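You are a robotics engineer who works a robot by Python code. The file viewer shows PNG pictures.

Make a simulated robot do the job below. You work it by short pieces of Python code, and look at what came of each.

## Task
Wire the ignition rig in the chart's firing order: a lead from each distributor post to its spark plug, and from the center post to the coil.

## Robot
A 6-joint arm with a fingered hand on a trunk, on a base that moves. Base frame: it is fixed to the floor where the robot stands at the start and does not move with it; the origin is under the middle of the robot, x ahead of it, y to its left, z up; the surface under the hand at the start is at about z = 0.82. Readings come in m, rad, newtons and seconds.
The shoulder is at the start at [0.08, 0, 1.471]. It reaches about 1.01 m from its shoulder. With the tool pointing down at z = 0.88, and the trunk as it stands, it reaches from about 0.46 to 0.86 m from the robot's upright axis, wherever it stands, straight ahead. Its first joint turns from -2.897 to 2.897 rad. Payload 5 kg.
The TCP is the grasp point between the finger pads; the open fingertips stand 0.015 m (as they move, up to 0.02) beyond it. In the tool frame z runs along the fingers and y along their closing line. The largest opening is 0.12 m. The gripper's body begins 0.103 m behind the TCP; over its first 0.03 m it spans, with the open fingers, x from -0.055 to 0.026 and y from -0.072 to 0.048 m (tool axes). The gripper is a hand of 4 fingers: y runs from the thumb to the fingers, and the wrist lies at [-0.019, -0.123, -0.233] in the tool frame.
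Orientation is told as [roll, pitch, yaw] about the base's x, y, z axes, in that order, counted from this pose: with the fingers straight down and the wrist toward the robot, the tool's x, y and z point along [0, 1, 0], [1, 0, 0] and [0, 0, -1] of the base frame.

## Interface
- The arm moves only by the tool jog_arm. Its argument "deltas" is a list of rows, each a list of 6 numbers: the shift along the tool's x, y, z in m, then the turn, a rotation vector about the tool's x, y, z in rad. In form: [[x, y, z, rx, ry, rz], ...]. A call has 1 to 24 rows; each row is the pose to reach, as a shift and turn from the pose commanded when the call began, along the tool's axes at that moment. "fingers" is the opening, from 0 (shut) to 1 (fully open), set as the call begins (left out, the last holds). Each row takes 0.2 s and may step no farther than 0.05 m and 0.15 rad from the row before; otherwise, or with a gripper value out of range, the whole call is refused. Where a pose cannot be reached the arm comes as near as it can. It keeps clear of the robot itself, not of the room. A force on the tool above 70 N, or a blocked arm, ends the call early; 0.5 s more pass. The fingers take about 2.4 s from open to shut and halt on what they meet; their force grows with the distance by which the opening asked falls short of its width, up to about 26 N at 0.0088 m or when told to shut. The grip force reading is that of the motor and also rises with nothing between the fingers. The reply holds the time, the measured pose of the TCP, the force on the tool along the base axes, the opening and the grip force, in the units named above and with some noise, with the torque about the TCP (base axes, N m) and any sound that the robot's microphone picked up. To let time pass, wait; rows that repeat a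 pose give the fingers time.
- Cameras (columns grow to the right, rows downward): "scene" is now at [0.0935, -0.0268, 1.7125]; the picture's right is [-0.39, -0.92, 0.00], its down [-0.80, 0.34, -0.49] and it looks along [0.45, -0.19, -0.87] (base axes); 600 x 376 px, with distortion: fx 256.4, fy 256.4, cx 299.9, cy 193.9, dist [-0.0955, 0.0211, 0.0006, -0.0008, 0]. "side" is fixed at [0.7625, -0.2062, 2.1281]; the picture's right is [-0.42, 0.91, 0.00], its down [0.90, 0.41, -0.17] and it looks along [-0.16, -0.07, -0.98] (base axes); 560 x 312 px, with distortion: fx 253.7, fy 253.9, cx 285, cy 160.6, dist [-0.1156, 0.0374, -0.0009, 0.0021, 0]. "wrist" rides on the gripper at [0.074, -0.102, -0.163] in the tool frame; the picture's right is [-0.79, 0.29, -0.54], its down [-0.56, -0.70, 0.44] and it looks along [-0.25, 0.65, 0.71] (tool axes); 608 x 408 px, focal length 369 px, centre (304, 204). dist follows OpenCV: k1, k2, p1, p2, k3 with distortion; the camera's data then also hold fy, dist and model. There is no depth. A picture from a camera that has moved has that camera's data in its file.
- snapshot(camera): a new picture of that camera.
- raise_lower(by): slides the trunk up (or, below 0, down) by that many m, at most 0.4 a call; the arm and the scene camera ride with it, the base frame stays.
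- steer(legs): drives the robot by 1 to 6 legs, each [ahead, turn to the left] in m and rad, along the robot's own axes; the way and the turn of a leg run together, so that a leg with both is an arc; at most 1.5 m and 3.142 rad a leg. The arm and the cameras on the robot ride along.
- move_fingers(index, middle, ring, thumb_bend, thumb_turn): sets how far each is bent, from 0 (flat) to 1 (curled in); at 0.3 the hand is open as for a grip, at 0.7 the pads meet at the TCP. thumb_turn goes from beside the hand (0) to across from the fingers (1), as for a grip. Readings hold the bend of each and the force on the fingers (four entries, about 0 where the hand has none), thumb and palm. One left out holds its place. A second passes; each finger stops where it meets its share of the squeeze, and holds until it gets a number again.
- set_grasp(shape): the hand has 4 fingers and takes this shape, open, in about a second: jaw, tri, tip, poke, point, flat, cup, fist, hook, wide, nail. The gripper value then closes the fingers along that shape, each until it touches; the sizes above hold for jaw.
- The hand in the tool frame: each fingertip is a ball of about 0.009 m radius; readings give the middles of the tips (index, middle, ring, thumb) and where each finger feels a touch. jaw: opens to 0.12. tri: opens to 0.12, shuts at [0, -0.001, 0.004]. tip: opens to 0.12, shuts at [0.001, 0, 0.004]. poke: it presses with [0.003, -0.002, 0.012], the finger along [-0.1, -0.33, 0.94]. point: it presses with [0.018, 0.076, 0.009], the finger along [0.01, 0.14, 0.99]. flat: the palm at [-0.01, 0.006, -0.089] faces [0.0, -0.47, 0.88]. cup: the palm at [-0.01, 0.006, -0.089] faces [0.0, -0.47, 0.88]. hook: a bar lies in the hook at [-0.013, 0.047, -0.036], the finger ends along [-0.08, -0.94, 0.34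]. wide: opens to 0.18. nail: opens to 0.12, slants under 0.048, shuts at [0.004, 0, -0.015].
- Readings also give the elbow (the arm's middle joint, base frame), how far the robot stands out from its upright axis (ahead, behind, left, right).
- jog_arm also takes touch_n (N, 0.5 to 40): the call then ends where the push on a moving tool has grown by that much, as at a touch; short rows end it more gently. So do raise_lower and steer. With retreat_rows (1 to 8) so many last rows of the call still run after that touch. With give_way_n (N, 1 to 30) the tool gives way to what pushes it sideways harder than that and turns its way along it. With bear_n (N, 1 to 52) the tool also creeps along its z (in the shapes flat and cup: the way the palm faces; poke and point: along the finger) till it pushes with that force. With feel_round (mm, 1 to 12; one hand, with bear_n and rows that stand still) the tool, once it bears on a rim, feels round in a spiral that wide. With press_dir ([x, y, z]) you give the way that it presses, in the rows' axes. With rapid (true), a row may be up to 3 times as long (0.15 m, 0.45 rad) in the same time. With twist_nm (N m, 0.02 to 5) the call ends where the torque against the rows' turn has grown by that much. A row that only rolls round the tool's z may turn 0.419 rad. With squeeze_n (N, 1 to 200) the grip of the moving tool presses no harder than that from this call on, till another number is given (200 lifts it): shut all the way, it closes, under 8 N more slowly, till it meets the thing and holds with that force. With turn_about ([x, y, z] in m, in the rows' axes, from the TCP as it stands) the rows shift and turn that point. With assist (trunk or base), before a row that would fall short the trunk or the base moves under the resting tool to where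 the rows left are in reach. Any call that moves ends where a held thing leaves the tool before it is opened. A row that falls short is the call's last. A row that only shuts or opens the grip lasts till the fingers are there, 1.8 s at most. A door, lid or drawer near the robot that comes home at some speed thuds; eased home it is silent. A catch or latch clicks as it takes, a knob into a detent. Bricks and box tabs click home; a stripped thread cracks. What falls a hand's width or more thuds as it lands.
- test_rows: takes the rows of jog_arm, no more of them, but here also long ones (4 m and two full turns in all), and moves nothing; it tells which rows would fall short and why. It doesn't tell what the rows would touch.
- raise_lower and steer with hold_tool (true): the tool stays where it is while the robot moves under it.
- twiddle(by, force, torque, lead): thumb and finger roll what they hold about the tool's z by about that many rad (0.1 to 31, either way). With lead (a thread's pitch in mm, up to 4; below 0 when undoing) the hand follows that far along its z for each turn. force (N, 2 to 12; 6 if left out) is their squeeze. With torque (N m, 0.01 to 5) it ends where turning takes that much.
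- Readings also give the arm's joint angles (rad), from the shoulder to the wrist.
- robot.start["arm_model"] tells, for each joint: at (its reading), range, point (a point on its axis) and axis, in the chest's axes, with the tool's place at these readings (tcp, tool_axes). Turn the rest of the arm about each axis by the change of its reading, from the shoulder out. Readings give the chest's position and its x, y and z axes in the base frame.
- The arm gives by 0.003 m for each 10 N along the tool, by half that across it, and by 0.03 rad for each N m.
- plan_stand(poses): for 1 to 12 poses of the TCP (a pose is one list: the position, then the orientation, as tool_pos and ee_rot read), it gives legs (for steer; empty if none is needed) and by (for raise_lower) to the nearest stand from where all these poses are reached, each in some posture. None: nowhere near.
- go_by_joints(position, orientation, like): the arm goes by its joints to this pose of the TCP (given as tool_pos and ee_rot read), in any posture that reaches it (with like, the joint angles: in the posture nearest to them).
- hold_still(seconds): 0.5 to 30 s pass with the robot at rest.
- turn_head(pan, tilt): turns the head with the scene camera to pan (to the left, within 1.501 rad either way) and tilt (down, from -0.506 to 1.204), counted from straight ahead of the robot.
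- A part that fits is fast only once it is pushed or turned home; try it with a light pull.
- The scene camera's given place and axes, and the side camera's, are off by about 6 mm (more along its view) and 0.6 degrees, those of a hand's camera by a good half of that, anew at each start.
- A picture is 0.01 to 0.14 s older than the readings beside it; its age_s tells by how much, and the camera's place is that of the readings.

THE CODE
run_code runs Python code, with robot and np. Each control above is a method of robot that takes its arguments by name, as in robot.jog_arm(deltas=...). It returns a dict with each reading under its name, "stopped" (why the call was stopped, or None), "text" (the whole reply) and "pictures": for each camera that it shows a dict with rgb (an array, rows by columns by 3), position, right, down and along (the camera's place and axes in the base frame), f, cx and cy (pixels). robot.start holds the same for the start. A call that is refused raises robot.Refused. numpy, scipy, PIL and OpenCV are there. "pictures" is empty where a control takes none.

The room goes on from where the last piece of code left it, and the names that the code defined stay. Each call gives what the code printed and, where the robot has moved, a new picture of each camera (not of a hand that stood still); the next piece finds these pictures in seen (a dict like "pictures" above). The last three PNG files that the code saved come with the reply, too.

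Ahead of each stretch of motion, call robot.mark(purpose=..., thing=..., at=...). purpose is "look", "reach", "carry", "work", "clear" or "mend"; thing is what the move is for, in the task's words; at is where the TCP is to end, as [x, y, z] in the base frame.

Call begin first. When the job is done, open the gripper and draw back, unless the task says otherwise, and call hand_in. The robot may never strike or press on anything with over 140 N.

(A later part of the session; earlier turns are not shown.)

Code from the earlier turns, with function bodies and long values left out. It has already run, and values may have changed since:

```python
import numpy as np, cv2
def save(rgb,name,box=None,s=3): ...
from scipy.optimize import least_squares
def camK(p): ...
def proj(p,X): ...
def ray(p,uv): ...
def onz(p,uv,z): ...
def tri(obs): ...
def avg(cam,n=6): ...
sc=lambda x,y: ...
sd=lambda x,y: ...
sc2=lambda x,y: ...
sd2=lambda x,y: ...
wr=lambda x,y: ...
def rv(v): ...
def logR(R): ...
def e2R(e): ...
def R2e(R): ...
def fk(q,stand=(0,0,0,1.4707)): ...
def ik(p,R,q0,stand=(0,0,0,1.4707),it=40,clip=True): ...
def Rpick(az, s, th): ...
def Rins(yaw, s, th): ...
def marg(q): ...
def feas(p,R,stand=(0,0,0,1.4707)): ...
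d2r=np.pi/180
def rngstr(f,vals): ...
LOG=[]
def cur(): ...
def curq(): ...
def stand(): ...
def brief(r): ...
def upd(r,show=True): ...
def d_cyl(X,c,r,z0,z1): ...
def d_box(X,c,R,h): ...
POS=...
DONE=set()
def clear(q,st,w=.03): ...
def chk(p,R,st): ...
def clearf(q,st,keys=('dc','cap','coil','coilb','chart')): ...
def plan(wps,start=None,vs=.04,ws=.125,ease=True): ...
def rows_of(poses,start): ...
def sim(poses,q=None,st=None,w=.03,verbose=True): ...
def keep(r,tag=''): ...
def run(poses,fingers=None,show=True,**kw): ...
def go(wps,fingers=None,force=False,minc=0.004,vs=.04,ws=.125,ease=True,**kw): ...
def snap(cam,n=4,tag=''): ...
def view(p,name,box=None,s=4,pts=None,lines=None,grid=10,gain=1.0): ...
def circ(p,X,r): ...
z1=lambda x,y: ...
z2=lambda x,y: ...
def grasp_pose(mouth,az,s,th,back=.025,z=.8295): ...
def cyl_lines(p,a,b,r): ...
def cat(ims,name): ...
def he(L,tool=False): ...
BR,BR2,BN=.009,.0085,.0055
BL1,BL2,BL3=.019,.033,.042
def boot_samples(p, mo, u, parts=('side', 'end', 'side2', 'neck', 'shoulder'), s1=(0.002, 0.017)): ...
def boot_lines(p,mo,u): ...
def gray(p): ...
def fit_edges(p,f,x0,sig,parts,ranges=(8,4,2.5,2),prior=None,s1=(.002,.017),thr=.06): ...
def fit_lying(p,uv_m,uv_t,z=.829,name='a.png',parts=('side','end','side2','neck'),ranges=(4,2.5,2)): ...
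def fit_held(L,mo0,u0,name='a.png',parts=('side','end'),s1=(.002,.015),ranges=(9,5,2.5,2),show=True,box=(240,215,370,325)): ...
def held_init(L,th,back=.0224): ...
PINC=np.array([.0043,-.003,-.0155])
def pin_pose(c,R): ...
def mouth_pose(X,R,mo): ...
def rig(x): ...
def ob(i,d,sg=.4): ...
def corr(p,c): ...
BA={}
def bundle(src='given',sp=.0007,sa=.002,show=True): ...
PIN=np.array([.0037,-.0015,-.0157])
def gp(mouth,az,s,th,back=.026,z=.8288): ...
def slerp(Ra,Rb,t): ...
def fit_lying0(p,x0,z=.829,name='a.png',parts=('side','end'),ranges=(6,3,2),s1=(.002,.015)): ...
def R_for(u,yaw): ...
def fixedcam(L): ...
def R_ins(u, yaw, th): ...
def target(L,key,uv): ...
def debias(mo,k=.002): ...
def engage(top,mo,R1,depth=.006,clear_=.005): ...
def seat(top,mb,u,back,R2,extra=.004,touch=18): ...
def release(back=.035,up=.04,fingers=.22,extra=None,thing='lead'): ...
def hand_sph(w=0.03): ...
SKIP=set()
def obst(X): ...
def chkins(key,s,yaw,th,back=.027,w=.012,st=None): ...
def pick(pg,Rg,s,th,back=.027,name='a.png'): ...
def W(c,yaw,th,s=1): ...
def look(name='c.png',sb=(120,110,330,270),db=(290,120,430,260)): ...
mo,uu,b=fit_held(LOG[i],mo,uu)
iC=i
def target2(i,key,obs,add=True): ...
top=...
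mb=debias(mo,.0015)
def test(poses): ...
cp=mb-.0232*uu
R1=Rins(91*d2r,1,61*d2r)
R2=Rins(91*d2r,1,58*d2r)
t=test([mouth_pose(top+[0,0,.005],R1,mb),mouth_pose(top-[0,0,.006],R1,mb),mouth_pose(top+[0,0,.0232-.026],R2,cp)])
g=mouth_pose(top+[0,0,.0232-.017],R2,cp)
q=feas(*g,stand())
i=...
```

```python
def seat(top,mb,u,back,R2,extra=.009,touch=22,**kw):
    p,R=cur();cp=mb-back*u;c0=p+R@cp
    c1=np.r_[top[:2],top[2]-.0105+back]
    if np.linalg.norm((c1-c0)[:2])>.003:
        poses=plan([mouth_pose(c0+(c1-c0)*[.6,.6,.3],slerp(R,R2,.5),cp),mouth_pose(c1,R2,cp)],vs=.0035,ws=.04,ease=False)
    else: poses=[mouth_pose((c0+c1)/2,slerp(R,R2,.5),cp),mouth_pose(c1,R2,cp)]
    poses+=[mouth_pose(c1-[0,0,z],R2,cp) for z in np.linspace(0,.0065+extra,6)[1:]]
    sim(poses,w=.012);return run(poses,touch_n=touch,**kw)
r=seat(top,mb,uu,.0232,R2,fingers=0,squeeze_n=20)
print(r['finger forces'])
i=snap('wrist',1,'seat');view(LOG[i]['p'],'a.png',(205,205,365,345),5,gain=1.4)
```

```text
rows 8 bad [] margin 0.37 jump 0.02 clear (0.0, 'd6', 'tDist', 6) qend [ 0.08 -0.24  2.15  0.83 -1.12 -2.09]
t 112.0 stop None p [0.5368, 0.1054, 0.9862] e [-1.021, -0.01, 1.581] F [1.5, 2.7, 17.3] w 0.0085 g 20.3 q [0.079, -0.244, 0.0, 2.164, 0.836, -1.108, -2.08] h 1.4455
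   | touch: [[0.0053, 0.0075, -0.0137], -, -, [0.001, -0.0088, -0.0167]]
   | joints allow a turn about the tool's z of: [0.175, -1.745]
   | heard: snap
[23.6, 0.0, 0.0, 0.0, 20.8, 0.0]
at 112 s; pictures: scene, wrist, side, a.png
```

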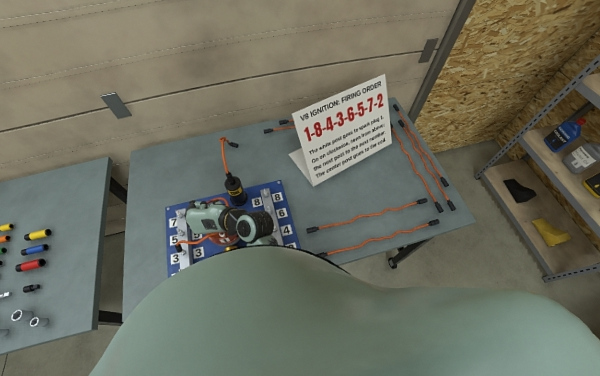

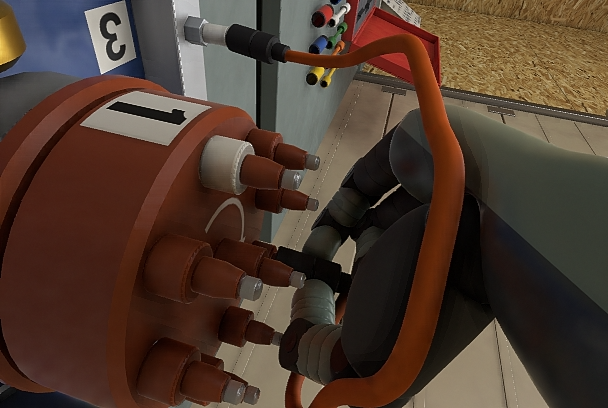

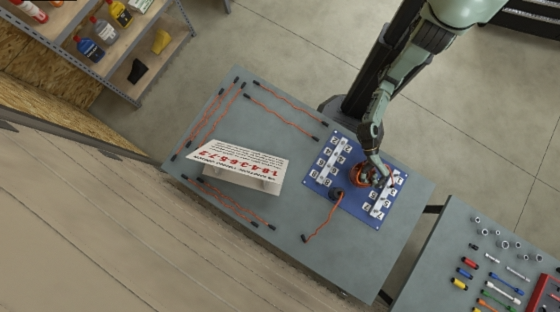

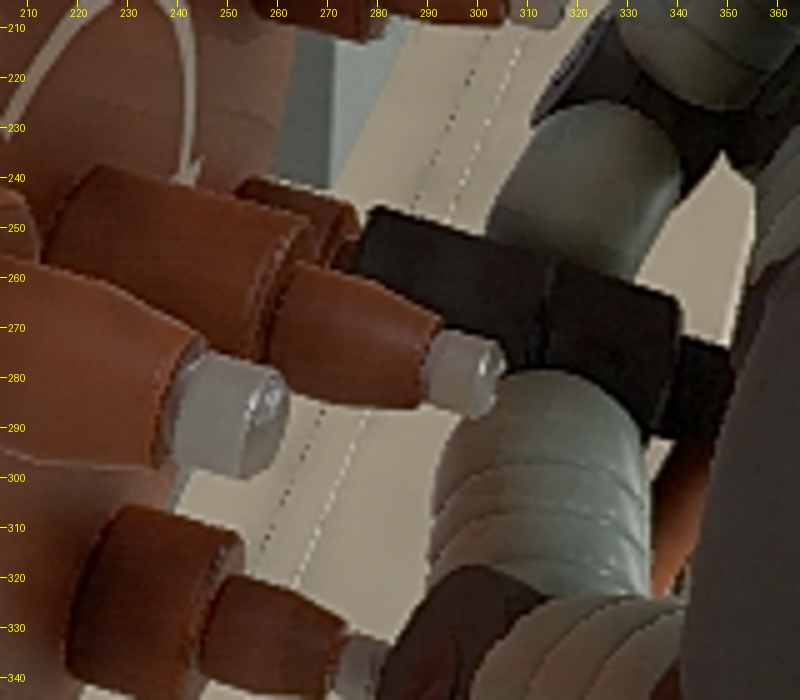

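```python
DONE.add('d3');SKIP.discard('d3')
p,R=cur()
robot.mark(purpose='clear',thing='lead 3 on its distributor post',at=[.47,-.06,1.16])
poses=[(p+[0,0,.002],R),(p+[0,0,.004],R),(p+[-.003,0,.009],R)]
poses+=plan([W((.495,.095,1.035),96,56),W((.475,.05,1.10),100,56),W((.47,-.05,1.15),95,60)],start=poses[-1],vs=.028);sim(poses);test(poses)
r=run(poses,fingers=.2)
look()
```

```text
rows 13 bad [] margin 0.1 jump 0.16 clear (0.003, 'd6', 'tDist', 0) qend [ 0.69  0.02  2.44  1.24 -1.84 -1.94]
every row is in reach
fingertips at the last pose, as now bent (base frame): [[0.471, -0.035, 1.141], [0.434, -0.054, 1.182], [0.438, -0.055, 1.205], [0.473, -0.063, 1.146]]
t 115.1 stop None p [0.4868, -0.0462, 1.1374] e [-1.039, 0.008, 1.668] F [-0.4, 0.1, -0.5] w 0.0246 g 0.1 q [0.684, 0.019, 0.0, 2.421, 1.236, -1.845, -1.969] h 1.4446
   | joints allow a turn about the tool's z of: [0.873, -0.175]
at 115 s; pictures: scene, wrist, side, c.png
```

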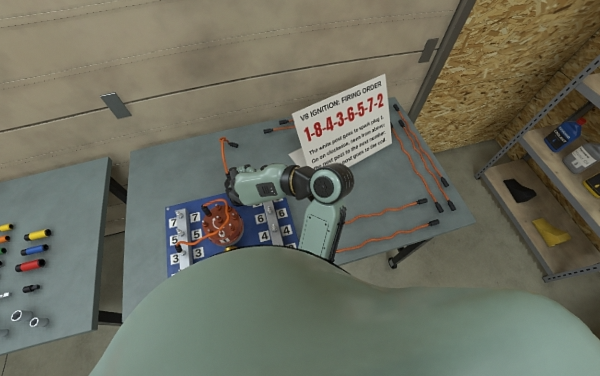

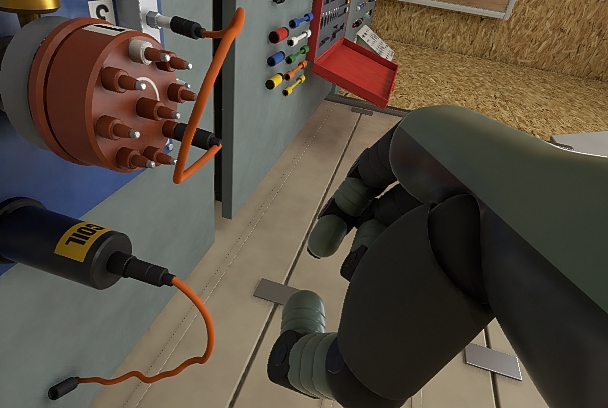

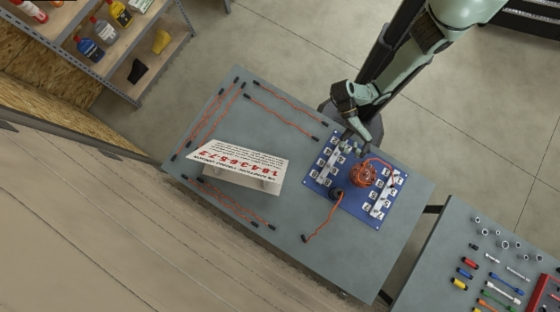

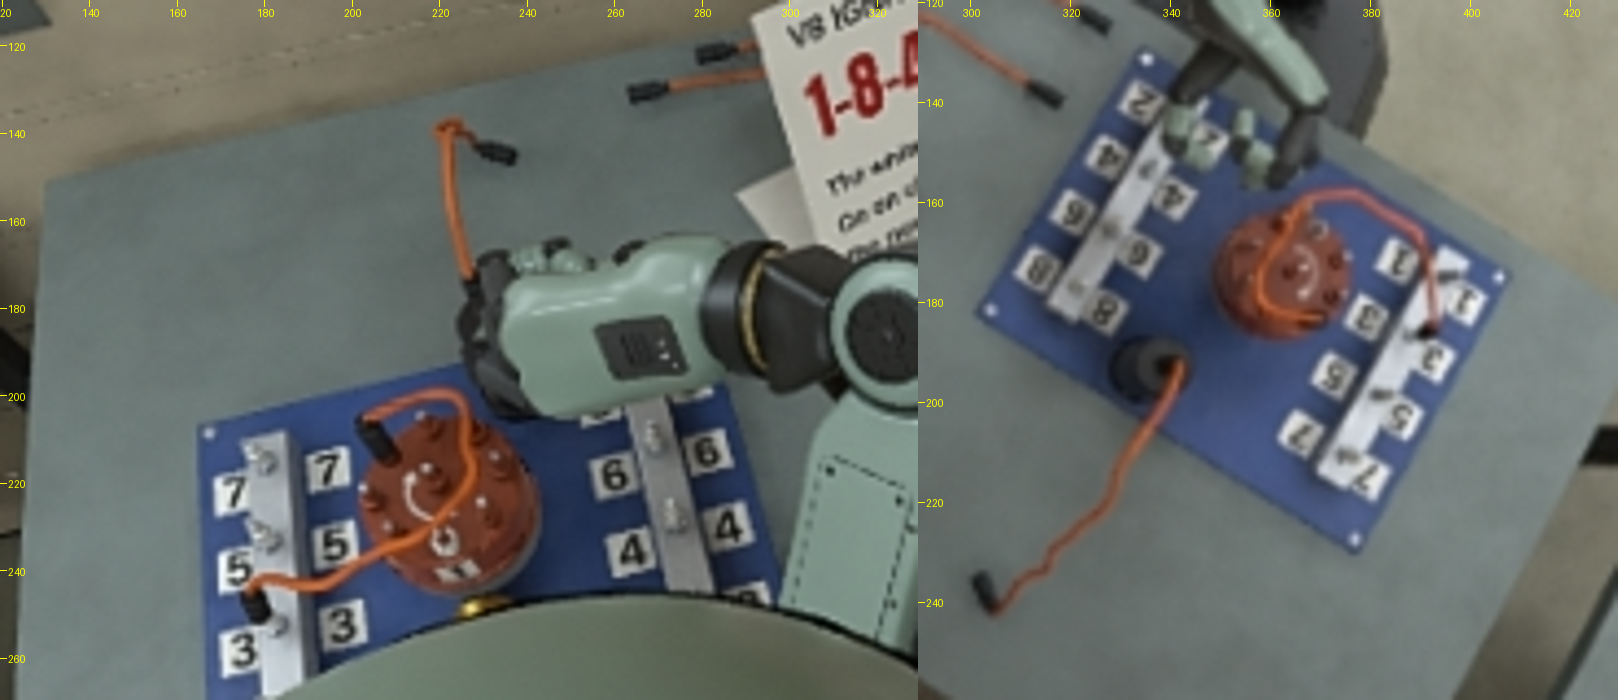

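```python
BA['he']=bundle('he',sp=.001,sa=.003)
for k,v in BA['he']['P'].items():
    if k[0] in 'pd' or k=='coil': POS[k]=list(v+[0,0,.0025])
i3=snap('wrist',1);i1=snap('scene',3);i2=snap('side',3)
def polyd(q,pl):
    pl=np.array(pl,float);a=pl[:-1];b=pl[1:];t=np.clip(((q[:,None]-a)*(b-a)).sum(2)/((b-a)**2).sum(1),0,1)
    return np.linalg.norm(q[:,None]-(a+t[...,None]*(b-a)),axis=2).min(1)
sidep=[(369,183),(363,182),(358,177),(360,168),(365,161),(371,158),(378,159),(385,164),(391,171),(392,180)]
scp=[(203,204),(212,200),(222,198),(225,203),(226,212),(226,219),(221,226),(212,232),(200,238),(192,243),(180,241)]
wp=[(218,146),(200,163),(186,178),(177,180),(182,157),(195,118),(205,88),(220,55),(236,28),(241,12),(232,33),(205,34)]
for uv in sidep:
    zs=np.arange(.93,1.12,.002);X=np.array([onz(fixedcam(LOG[i2]),uv,z) for z in zs])
    e=polyd(proj(fixedcam(LOG[i1]),X),scp)+.4*polyd(proj(he(LOG[i3]),X),wp);print(X[e.argmin()],e.min().round(1))
```

```text
he cost 28.2 n 88 rig [ 0.4833  0.0748 -0.1367  0.07    0.1571  0.9051  0.4828  0.0753  0.0459  3.0012  0.9824  0.9885  0.6115  0.0018  0.978   0.0024]
 scene [-0.0009 -0.0032  0.0015  0.0011 -0.0053 -0.0071] side [-0.0011  0.0009  0.0023  0.0031 -0.0028 -0.0003] wrist [ 0.0008 -0.0015  0.      0.0028  0.0033 -0.0028]
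   2 [-0.0001 -0.      0.0006  0.0015 -0.0008 -0.0007]
   5 [-0.0003 -0.0003  0.0001 -0.0006  0.0006 -0.0005]
   6 [ 0.0003 -0.0001 -0.0004 -0.0016  0.0011  0.0014]
   21 [-0.0002  0.0003 -0.0002  0.0025  0.0011 -0.0007]
   22 [-0.0001  0.0004  0.0004 -0.0009  0.0008 -0.0017]
   26 [-0.0006 -0.0009 -0.0002 -0.0004  0.0008  0.0001]
   32 [ 0.0008  0.0005  0.0005 -0.0006 -0.0016 -0.0007]
   53 [ 0.0006 -0.0004 -0.0009  0.0009 -0.0012  0.0021]
 worst [(1.0, 3, 'p6'), (1.0, 4, 'p4'), (1.1, 22, 'd5'), (1.2, 4, 'p2'), (1.3, 3, 'p8')]
[0.5245 0.0972 1.012 ] 1.4
[0.5303 0.0722 1.006 ] 1.6
[0.5198 0.0422 1.01  ] 0.4
[0.4815 0.0327 1.022 ] 3.1
[0.4463 0.039  1.034 ] 2.7
[0.4237 0.0577 1.038 ] 1.8
[0.414  0.0887 1.036 ] 1.7
[0.4173 0.13   1.022 ] 1.1
[0.4301 0.1727 1.004 ] 0.8
[0.4581 0.2029 0.972 ] 1.0
at 115 s; pictures: none, as the robot has not moved
```

```python
for yaw,th in ((100,66),(108,66),(108,72),(115,72)):
    wps=[W((.41,-.03,1.06),yaw,th),W((.405,.015,1.008),yaw,th),W((.455,.05,1.008),yaw,th),W((.48,.075,1.06),yaw,th),W((.515,.105,1.115),yaw-5,th),W((.59,.145,1.10),yaw-10,th-8),W((.63,.16,1.07),yaw-10,th-20)]
    poses=plan(wps,vs=.03);print(yaw,th);sim(poses);print(robot.test_rows(deltas=rows_of(poses[:24],cur()))['text'].split('\n')[0])
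```

```text
100 66
rows 19 bad [] margin 0.13 jump 0.14 clear (0.017, 'd1', 'iDist', 7) qend [-0.1   0.21  2.04  0.58 -1.43 -1.58]
would fall short: row 5, 6, 7, 8, 9, 10, 11, 12, 13, 14, 15, 16, 17, 18, 19 (row 5: the arm would meet the robot's body; short by 0.004 m and 0.0 rad; another posture of the arm reaches the last pose; with assist the robot looks for a place from which the rows are in reach)
108 66
rows 19 bad [] margin 0.06 jump 0.14 clear (0.019, 'd1', 'iDist', 7) qend [-0.05  0.25  1.99  0.71 -1.5  -1.71]
would fall short: row 7, 8, 9, 10, 11, 12, 13, 14, 15, 16 (row 7: the arm would meet the robot's body; short by 0.017 m and 0.0 rad; another posture of the arm reaches the last pose; with assist the robot looks for a place from which the rows are in reach)
108 72
rows 19 bad [] margin 0.09 jump 0.17 clear (0.018, 'd1', 'iDist', 7) qend [-0.05  0.19  2.01  0.73 -1.4  -1.8 ]
would fall short: row 6, 7, 8, 9, 10, 11, 12, 13, 14, 15, 16, 17, 18, 19 (row 6: the arm would meet the robot's body; short by 0.005 m and 0.0 rad; another posture of the arm reaches the last pose; with assist the robot looks for a place from which the rows are in reach)
115 72
rows 19 bad [3] margin 0.0 jump 0.17 clear (0.02, 'd1', 'iDist', 8) qend [-0.01  0.23  1.96  0.84 -1.48 -1.9 ]
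every row is in reach
at 115 s; pictures: scene, wrist, side
```

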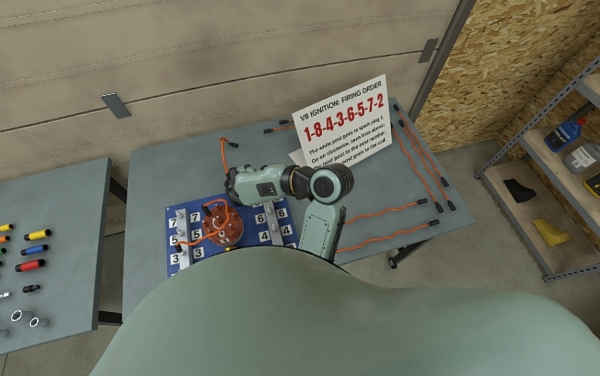

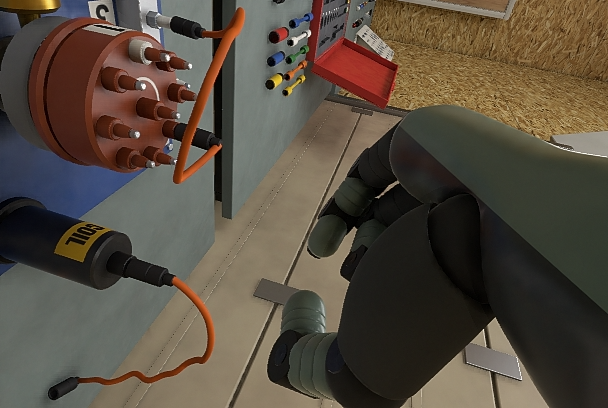

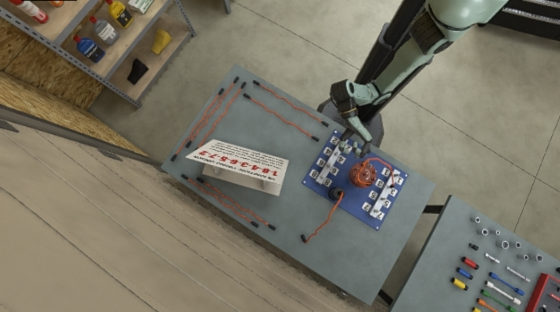

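```python
robot.mark(purpose='mend',thing='slack of lead 3 lying over the free posts',at=[.62,.16,1.07])
r=go([W((.42,-.03,1.06),107,70),W((.408,.015,1.008),114,72),W((.455,.05,1.008),115,72),W((.48,.075,1.065),115,72)],vs=.03,fingers=.1)
look()
```

```text
rows 12 bad [] margin 0.11 jump 0.16 clear (0.017, 'd1', 'iDist', 8) qend [ 0.41 -0.16  2.2   1.32 -1.64 -2.48]
t 118.0 stop None p [0.495, 0.0854, 1.0652] e [-1.254, 0.005, 2.0] F [0.0, 1.2, -1.7] w 0.0124 g 0.0 q [0.407, -0.161, 0.0, 2.199, 1.316, -1.627, -2.484] h 1.4446
   | joints allow a turn about the tool's z of: [0.698, -0.873]
at 118 s; pictures: scene, wrist, side, c.png
```

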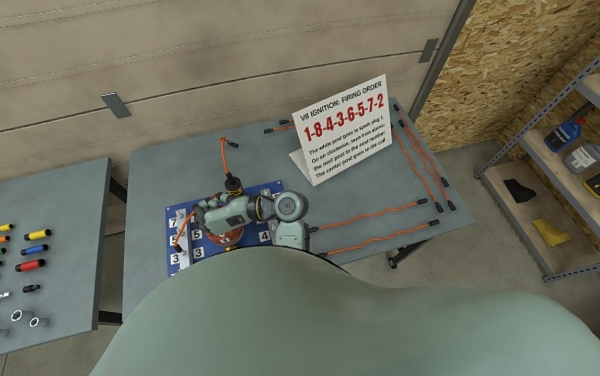

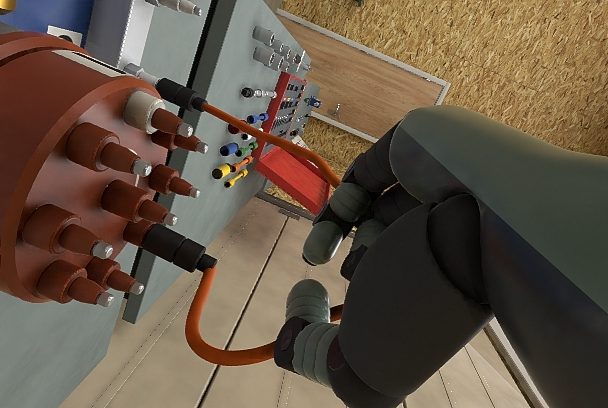

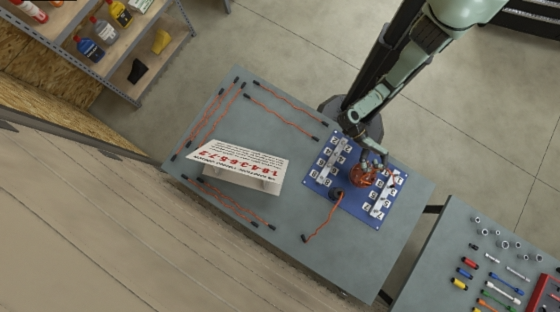

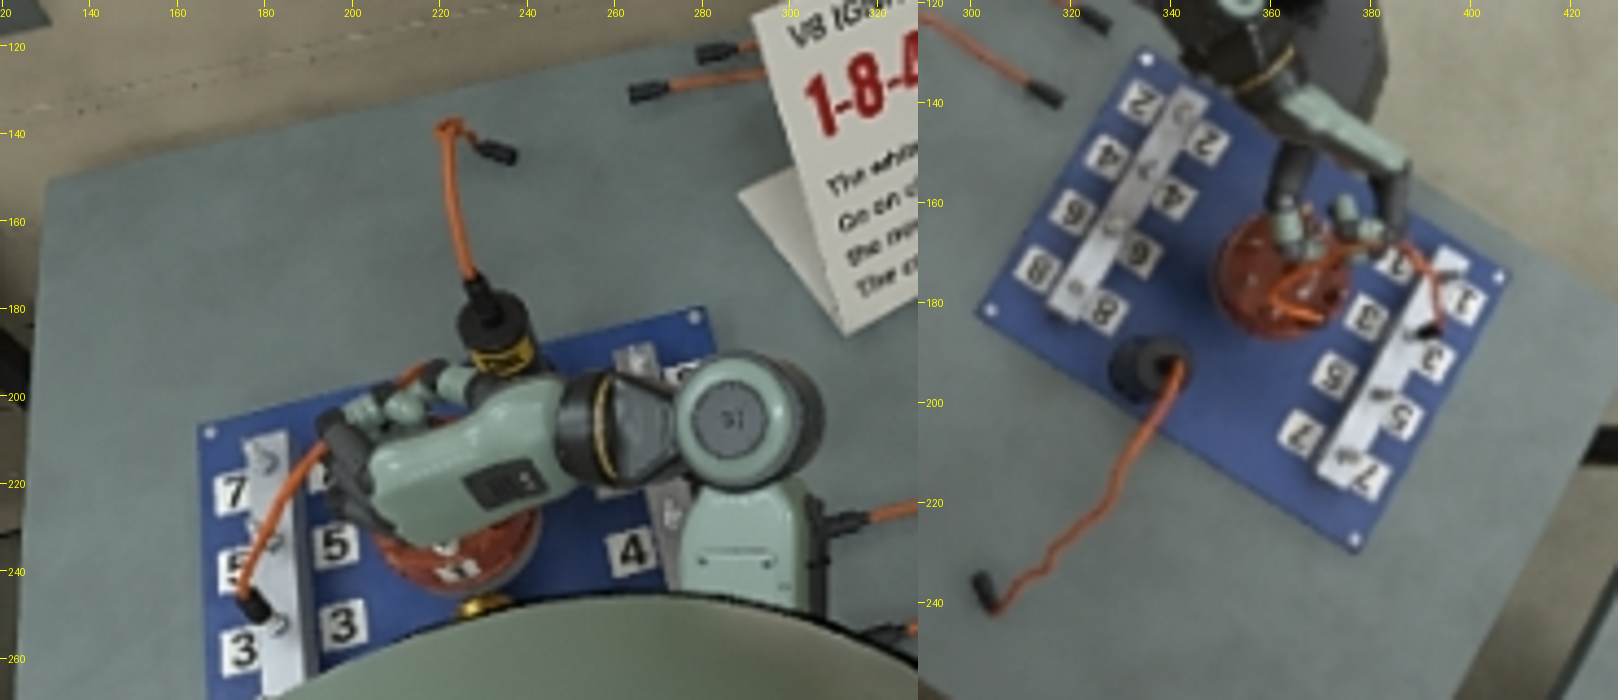

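```python
r=go([W((.515,.105,1.105),110,72),W((.575,.145,1.095),105,66),W((.615,.175,1.05),100,55),W((.63,.19,1.02),98,45)],vs=.028)
look()
```

```text
rows 10 bad [] margin 0.29 jump 0.09 clear (0.064, 'd3', 'cam', 9) qend [-0.12  0.2   1.89  0.68 -1.37 -1.74]
t 120.5 stop None p [0.6405, 0.1952, 1.012] e [-0.781, -0.004, 1.713] F [-1.3, -1.6, 0.3] w 0.0113 g 0.0 q [-0.119, 0.201, 0.0, 1.892, 0.681, -1.377, -1.745] h 1.4446
   | joints allow a turn about the tool's z of: [1.222, -1.396]
at 121 s; pictures: scene, wrist, side, c.png
```

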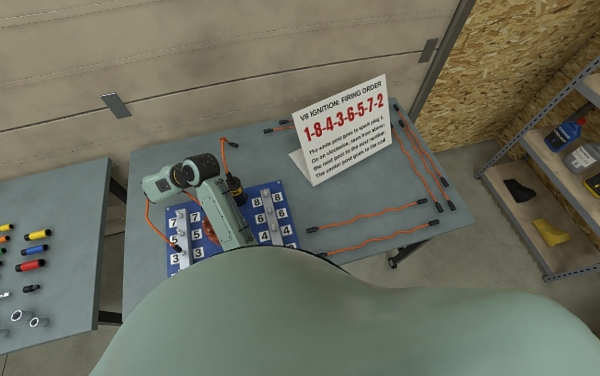

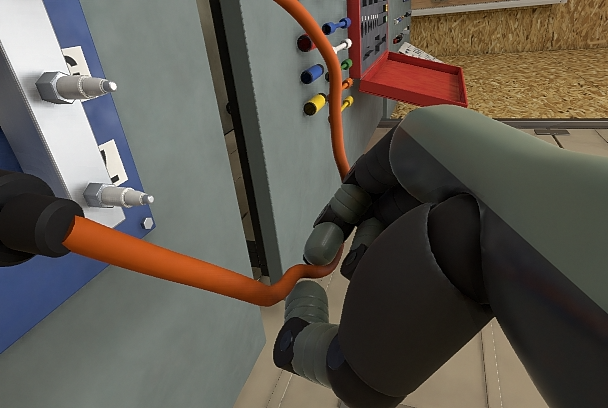

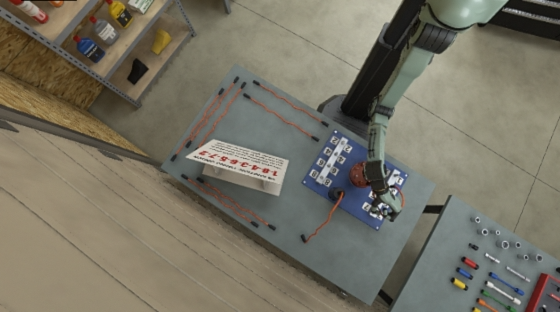

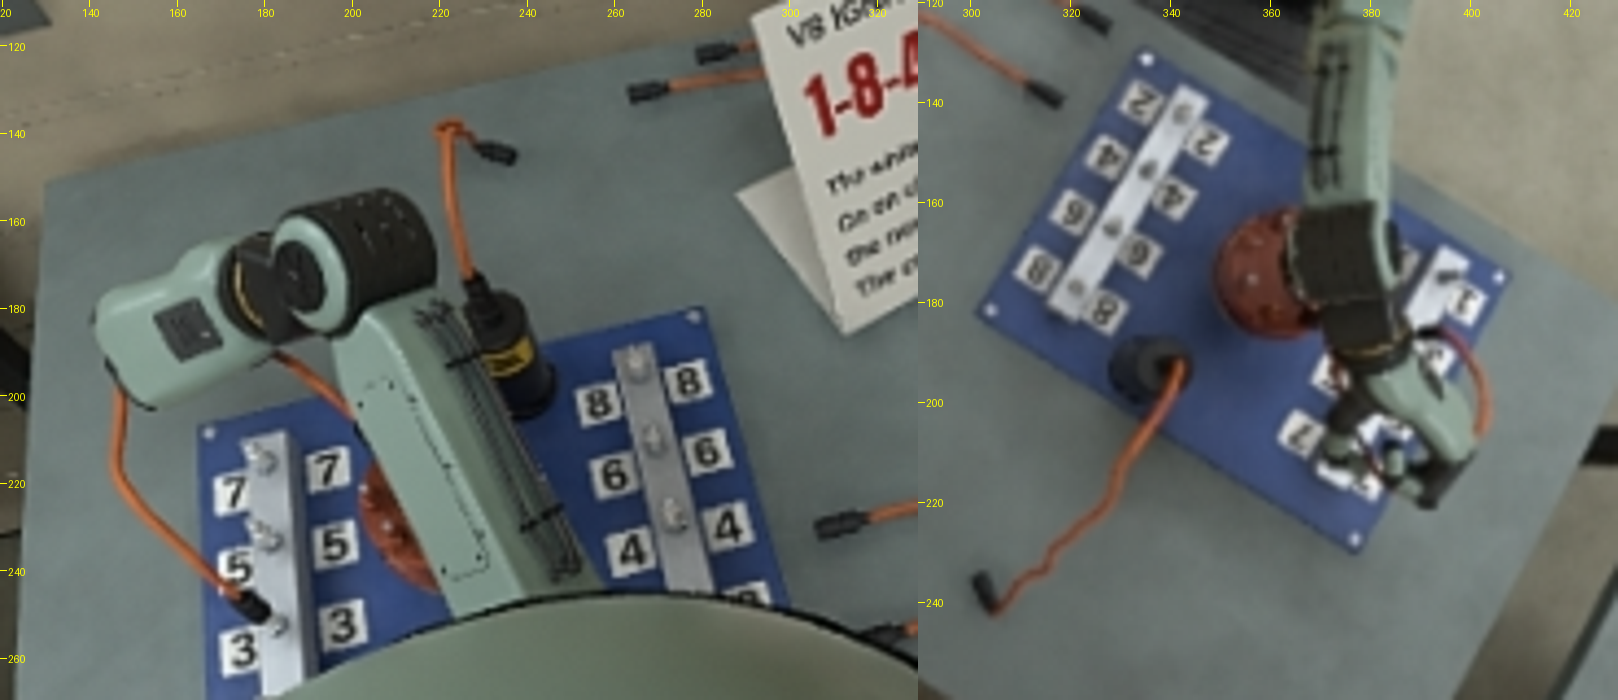

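```python
r=go([W((.605,.195,1.022),98,45),W((.575,.19,1.04),98,45),W((.555,.16,1.10),98,48),W((.55,.10,1.16),95,50)],vs=.025,fingers=.27)
look()
```

```text
rows 10 bad [] margin 0.19 jump 0.08 clear (0.06, 'd3', 'tProx', 2) qend [ 0.1   0.19  2.38  0.8  -1.74 -1.57]
t 123.0 stop None p [0.5664, 0.1039, 1.1523] e [-0.878, -0.002, 1.658] F [0.1, 0.3, -0.6] w 0.0329 g 0.1 q [0.103, 0.187, 0.0, 2.377, 0.801, -1.73, -1.58] h 1.4457
   | joints allow a turn about the tool's z of: [3.316, -0.349]
   | heard: pop
at 124 s; pictures: scene, wrist, side, c.png
```

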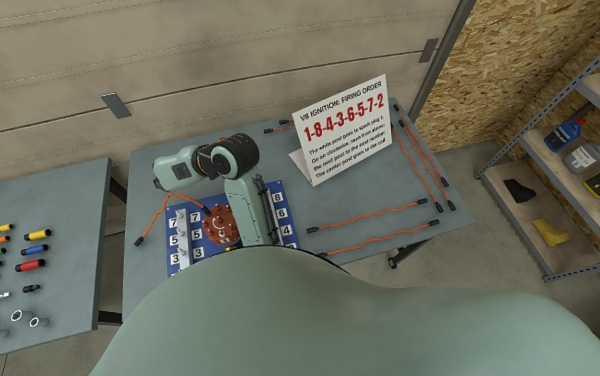

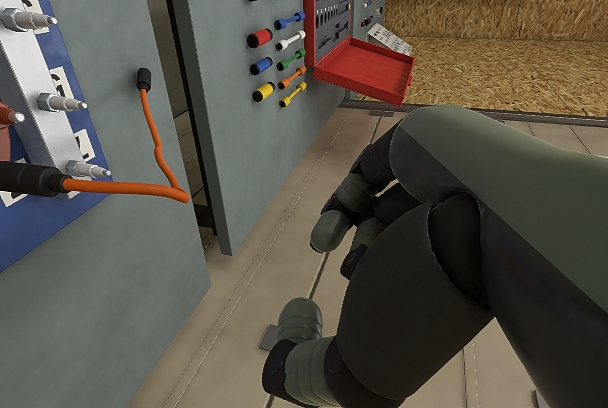

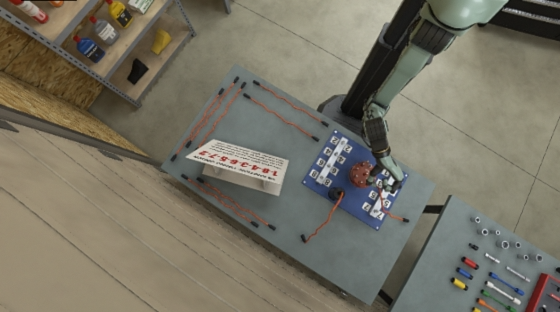

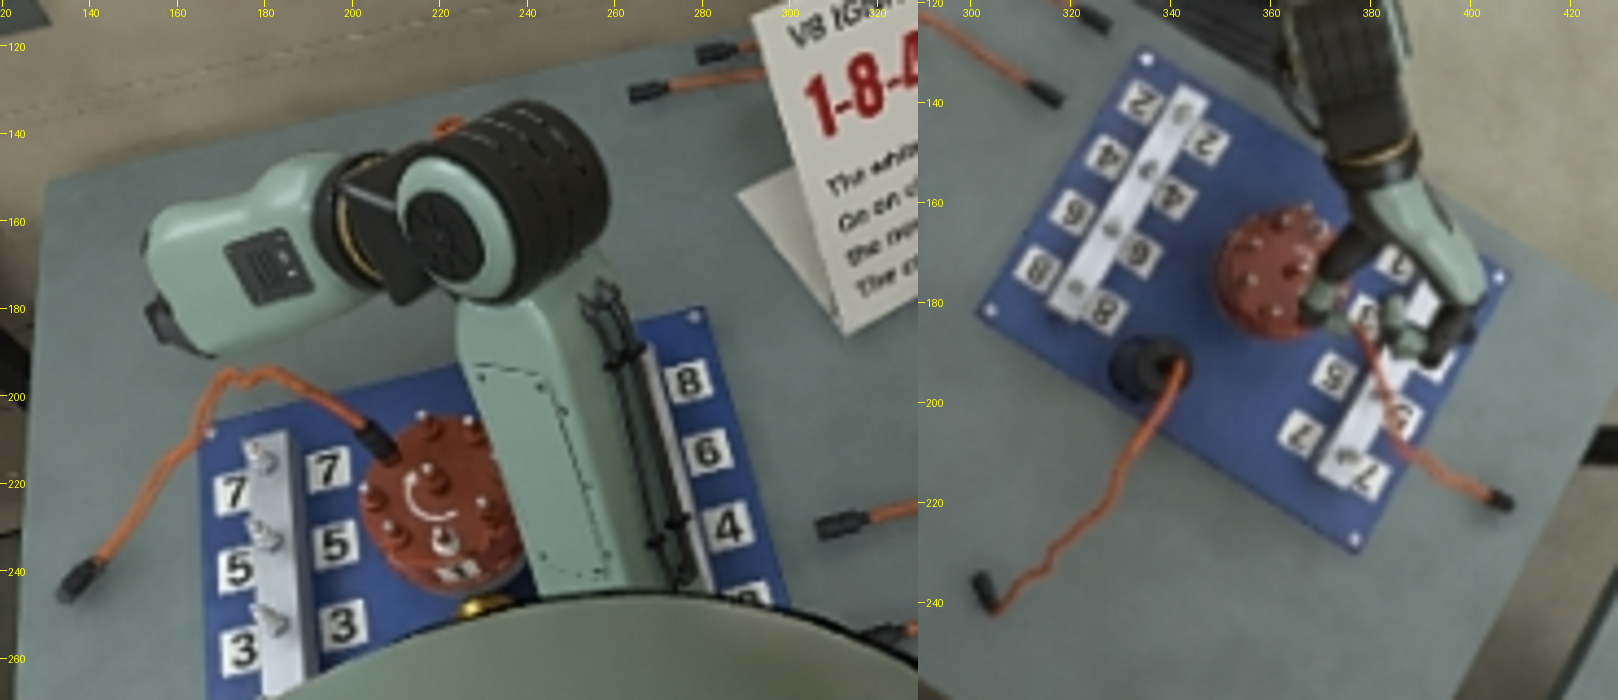

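```python
DONE.discard('p3')
i3=snap('wrist',2);i1=snap('scene',4);i2=snap('side',4)
a=view(LOG[i3]['p'],None,(0,50,220,230),3.9,grid=20,gain=1.3);b=view(LOG[i3]['p'],None,(120,55,170,115),11,grid=5,gain=1.5);cat([a,b],'a.png')
a=view(LOG[i1]['p'],None,(125,185,215,255),9,grid=5);b=view(LOG[i2]['p'],None,(365,175,420,235),10,grid=5);cat([a,b],'b.png')
```

```text
at 125 s; pictures: a.png, b.png
```

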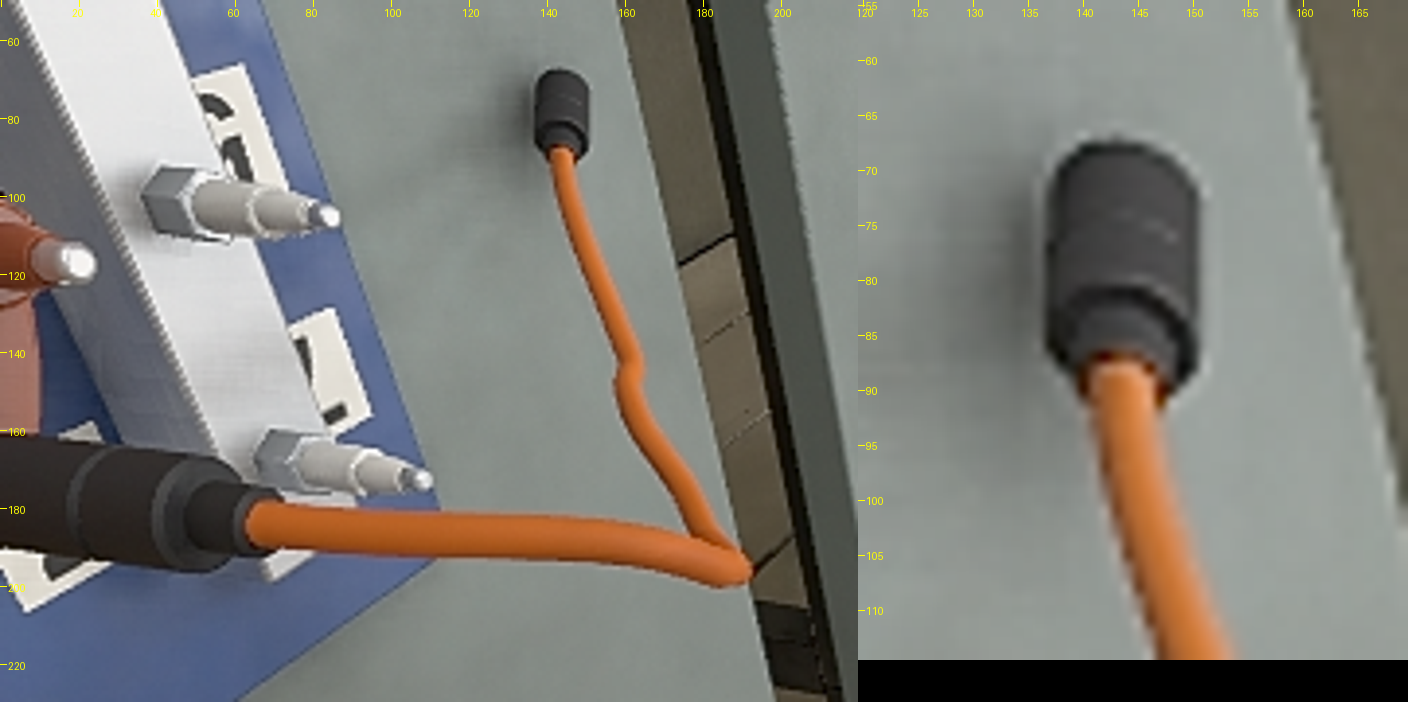

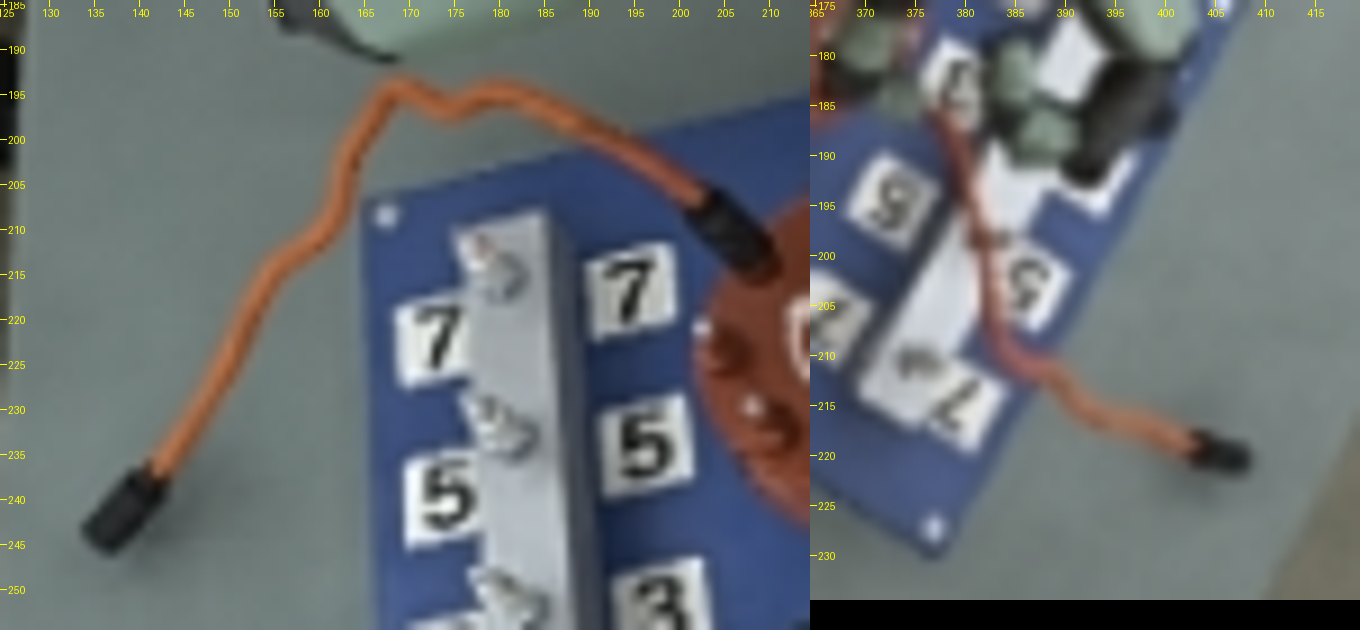

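```python
cs,cd,cw=fixedcam(LOG[i1]),fixedcam(LOG[i2]),he(LOG[i3])
mA,e=tri([(cs,(135.2,244.5)),(cd,(407.5,220.6)),(cw,(143.6,72.3))]);print('mouth',mA,e)
nA,e=tri([(cs,(141.7,237.2)),(cd,(402.6,219.3)),(cw,(143.7,88.3))]);print('neck',nA,e,np.linalg.norm(mA-nA),(mA-nA)/np.linalg.norm(mA-nA))
scp=[(202,206),(195,201),(186,197),(180,194.5),(174,196.5),(168.5,194.5),(164,201),(161,210),(155,215),(149,226),(142,237)]
sidep=[(371,183),(377.5,186),(381,196),(383,208),(388,212),(393,216),(398,217),(402.6,219.3)]
wp=[(65,184),(110,186),(155,188),(188,196),(178,180),(168,163),(160,148),(160,138),(150,113),(144,89)]
for uv in scp:
    zs=np.arange(.83,1.15,.002);X=np.array([onz(cs,uv,z) for z in zs])
    e=polyd(proj(cd,X),sidep)+.6*polyd(proj(cw,X),wp);print(X[e.argmin()],e.min().round(1))
```

```text
mouth [0.5825 0.405  0.8274] [0.000332922612144299, 0.0013049715042595085, 0.00135153618855128]
neck [0.5891 0.3687 0.8497] [0.0004714569953640417, 0.0006317547426706901, 0.00042779268387433165] 0.043117958667435445 [-0.1526  0.8413 -0.5185]
[0.5222 0.1055 1.012 ] 0.6
[0.5261 0.1145 1.044 ] 0.7
[0.5414 0.1335 1.056 ] 0.3
[0.5582 0.1488 1.054 ] 0.2
[0.5747 0.1733 1.032 ] 0.7
[0.6004 0.1931 1.016 ] 0.4
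[0.6034 0.2198 0.988 ] 0.9
[0.5969 0.2457 0.956 ] 1.2
[0.6027 0.2767 0.932 ] 0.3
[0.5955 0.3188 0.892 ] 0.2
[0.5889 0.367  0.85  ] 0.7
at 125 s; pictures: none, as the robot has not moved
```

```python
def Rgrasp(u,s,th):
    u=np.array(u)/np.linalg.norm(u);D=np.array([0,0,-1.]);D=D-u*(D@u);D/=np.linalg.norm(D)
    m=np.array([s*np.sin(th),0,np.cos(th)]);d=np.array([-s*np.cos(th),0,np.sin(th)])
    return np.c_[u,D,np.cross(u,D)]@np.c_[m,d,np.cross(m,d)].T
def gp3(mouth,u,s,th,back=.026):
    R=Rgrasp(u,s,th);u=np.array(u)/np.linalg.norm(u);return np.array(mouth)-back*u-R@PIN,R
uA=(mA-nA)/np.linalg.norm(mA-nA);TH=76*d2r
pg,Rg=gp3(mA,uA,1,TH);print(chk(pg,Rg,stand()))
p,R=cur()
robot.mark(purpose='mend',thing='boot pulled off spark plug 3',at=pg.tolist())
r=go([((.57,.25,1.14),slerp(R,Rg,.5)),(pg-.14*Rg[:,2]+[0,0,.02],slerp(R,Rg,.95)),(pg-.04*Rg[:,2],Rg)],fingers=.27)
i=snap('wrist',1,'aboveA2');pw=he(LOG[i])
def fit_free(p,m0,u0,name='a.png',parts=('side','end'),ranges=(6,3,2),zprior=True,s1=(.002,.015),su=.1):
    u0=np.array(u0)/np.linalg.norm(u0);az=np.arctan2(u0[1],u0[0]);pt=np.arcsin(-u0[2])
    f=lambda x:(np.array(x[:3]),np.array([np.cos(x[3])*np.cos(x[4]),np.sin(x[3])*np.cos(x[4]),-np.sin(x[4])]))
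    def prior(x):
        m,u=f(x);lo=min(m[2]-BR*np.cos(x[4]),(m-BL2*u)[2]-BR2*np.cos(x[4]),(m-BL3*u)[2]-BN*np.cos(x[4]))
        return [(lo-.820)/.0005] if zprior else []
    x,info=fit_edges(p,f,np.r_[m0,az,pt],[.005,.005,.005,su,su],parts,ranges,prior,s1)
    c=proj(p,f(x)[0]-.02*f(x)[1])[0]
    view(p,name,(c[0]-55,c[1]-45,c[0]+55,c[1]+45),5,lines=boot_lines(p,*f(x)),gain=1.4)
    print('mouth',x[:3],'az',round(x[3]/d2r,1),'pitch',round(x[4]/d2r,1),info);return f(x)
mA2,uA2=fit_free(pw,mA,uA)
```

```text
(array([-0.81,  0.45,  1.11, -0.62, -1.21,  0.65]), np.float64(0.79), (0.017, 'table', 'tDist'))
rows 17 bad [] margin 0.14 jump 0.19 clear (0.055, 'table', 'tDist', 16) qend [-0.83  0.46  1.2  -0.61 -1.31  0.6 ]
t 128.5 stop None p [0.5852, 0.388, 0.8642] e [-0.304, -0.004, 0.181] F [-0.5, -0.2, -0.3] w 0.0324 g 0.0 q [-0.838, 0.463, 0.0, 1.208, -0.616, -1.311, 0.606] h 1.4456
   | joints allow a turn about the tool's z of: [0.873, -1.92]
mouth [0.5852 0.4004 0.8284] az 96.5 pitch 8.6 (23, 25, 0.33)
at 128 s; pictures: scene, wrist, side, a.png
```

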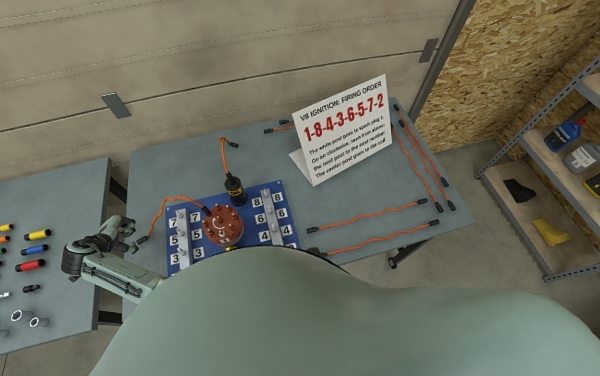

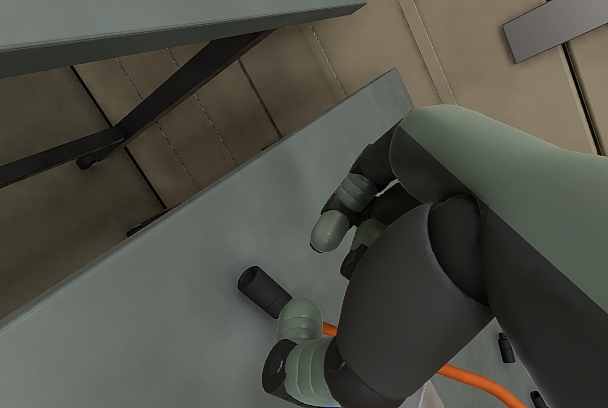

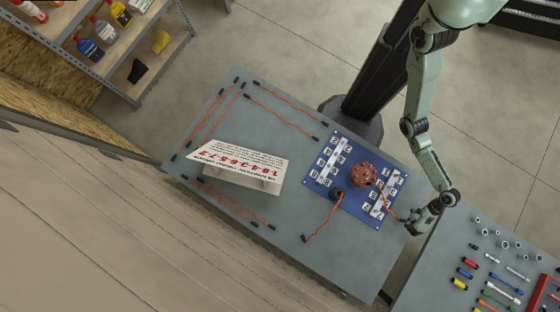

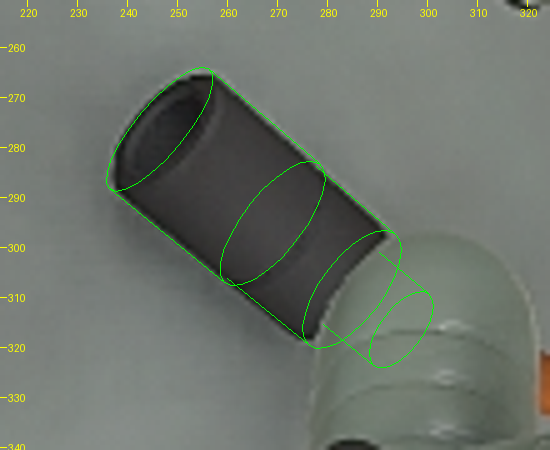

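```python
i3=snap('wrist',1);i1=snap('scene',4);i2=snap('side',4);cs,cd,cw=fixedcam(LOG[i1]),fixedcam(LOG[i2]),he(LOG[i3])
m0=onz(cw,(247,277),.829);mA2,uA2=fit_free(cw,m0,[-.1,1,0],name='c.png',su=.15,s1=(.002,.026),ranges=(5,3,2,2))
a=view(cs,None,(115,185,215,265),8,grid=5,lines=boot_lines(cs,mA2,uA2)[:1]);b=view(cd,None,(365,175,420,235),10,grid=5,lines=boot_lines(cd,mA2,uA2)[:1]);cat([a,b],'b.png')
```

```text
mouth [0.5855 0.3989 0.8286] az 101.6 pitch -0.9 (25, 25, 0.27)
at 128 s; pictures: c.png, b.png
```

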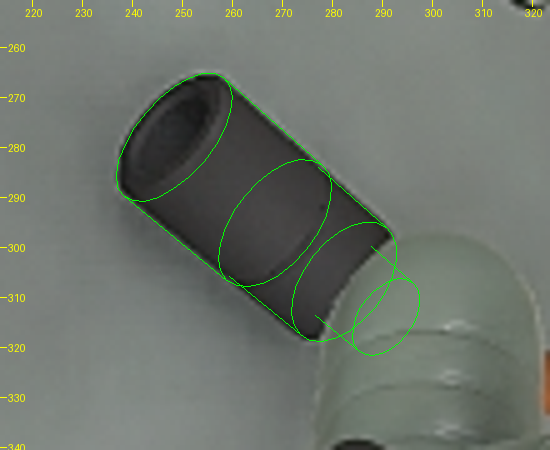

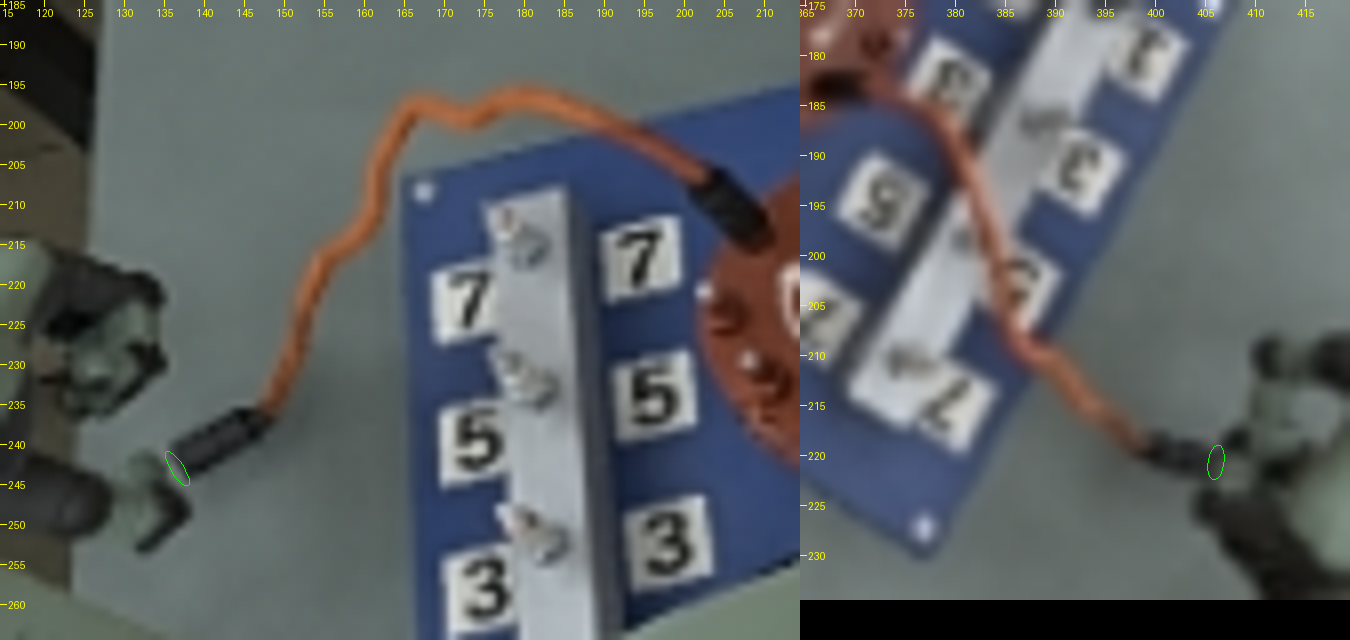

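```python
TH=88*d2r
pg,Rg=gp(mA2,101.6*d2r,1,TH,.026)
r=go([(pg+[0,0,.03],slerp(cur()[1],Rg,.8)),(pg+[0,0,.008],Rg)],vs=.015,force=True)
i=snap('wrist',1,'aboveA2');mA2,uA2=fit_free(he(LOG[i]),mA2,uA2,name='b.png',su=.15,s1=(.002,.016))
pg,Rg=gp(mA2,np.arctan2(uA2[1],uA2[0]),1,TH,.026)
mo,uu=pick(pg,Rg,1,TH,.026)
```

```text
rows 5 bad [] margin 0.74 jump 0.12 clear (0.013, 'table', 'tDist', 4) qend [-0.67  0.33  1.3  -0.29 -1.04  0.56]
t 129.8 stop None p [0.5931, 0.3697, 0.8224] e [0.031, 0.004, 0.2] F [-0.1, 0.4, 0.8] w 0.0324 g 0.1 q [-0.674, 0.332, 0.0, 1.3, -0.291, -1.054, 0.555] h 1.4456
   | joints allow a turn about the tool's z of: [1.222, -1.745]
mouth [0.5866 0.3955 0.8332] az 99.6 pitch -8.9 (25, 25, 0.16)
rows 4 bad [] margin 0.96 jump 0.02 clear (-0.0, 'table', 'tDist', 3) qend [-0.68  0.33  1.26 -0.32 -1.02  0.61]
True tips [0.6166 0.3762 0.8288 0.5666 0.3663 0.831 ]
t 134.0 stop None p [0.5945, 0.3691, 0.8123] e [0.044, -0.005, 0.179] F [-1.1, -0.4, 2.9] w 0.0103 g 8.8 q [-0.675, 0.326, 0.0, 1.276, -0.309, -1.021, 0.593] h 1.4458
   | touch: [[0.0047, 0.0068, -0.0124], -, -, [0.0012, -0.0106, -0.0169]]
   | joints allow a turn about the tool's z of: [1.222, -1.745]
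tips [0.6046 0.3755 0.8276 0.575  0.3673 0.8285]
held mouth [ 0.026  -0.0043 -0.0226] u [ 0.971  -0.0381 -0.236 ] th 103.7 uy -2.2 back 0.0232 off [-0.0003  0.0007 -0.0015] (25, 25, 0.12)
at 134 s; pictures: scene, wrist, side, b.png, a.png
```

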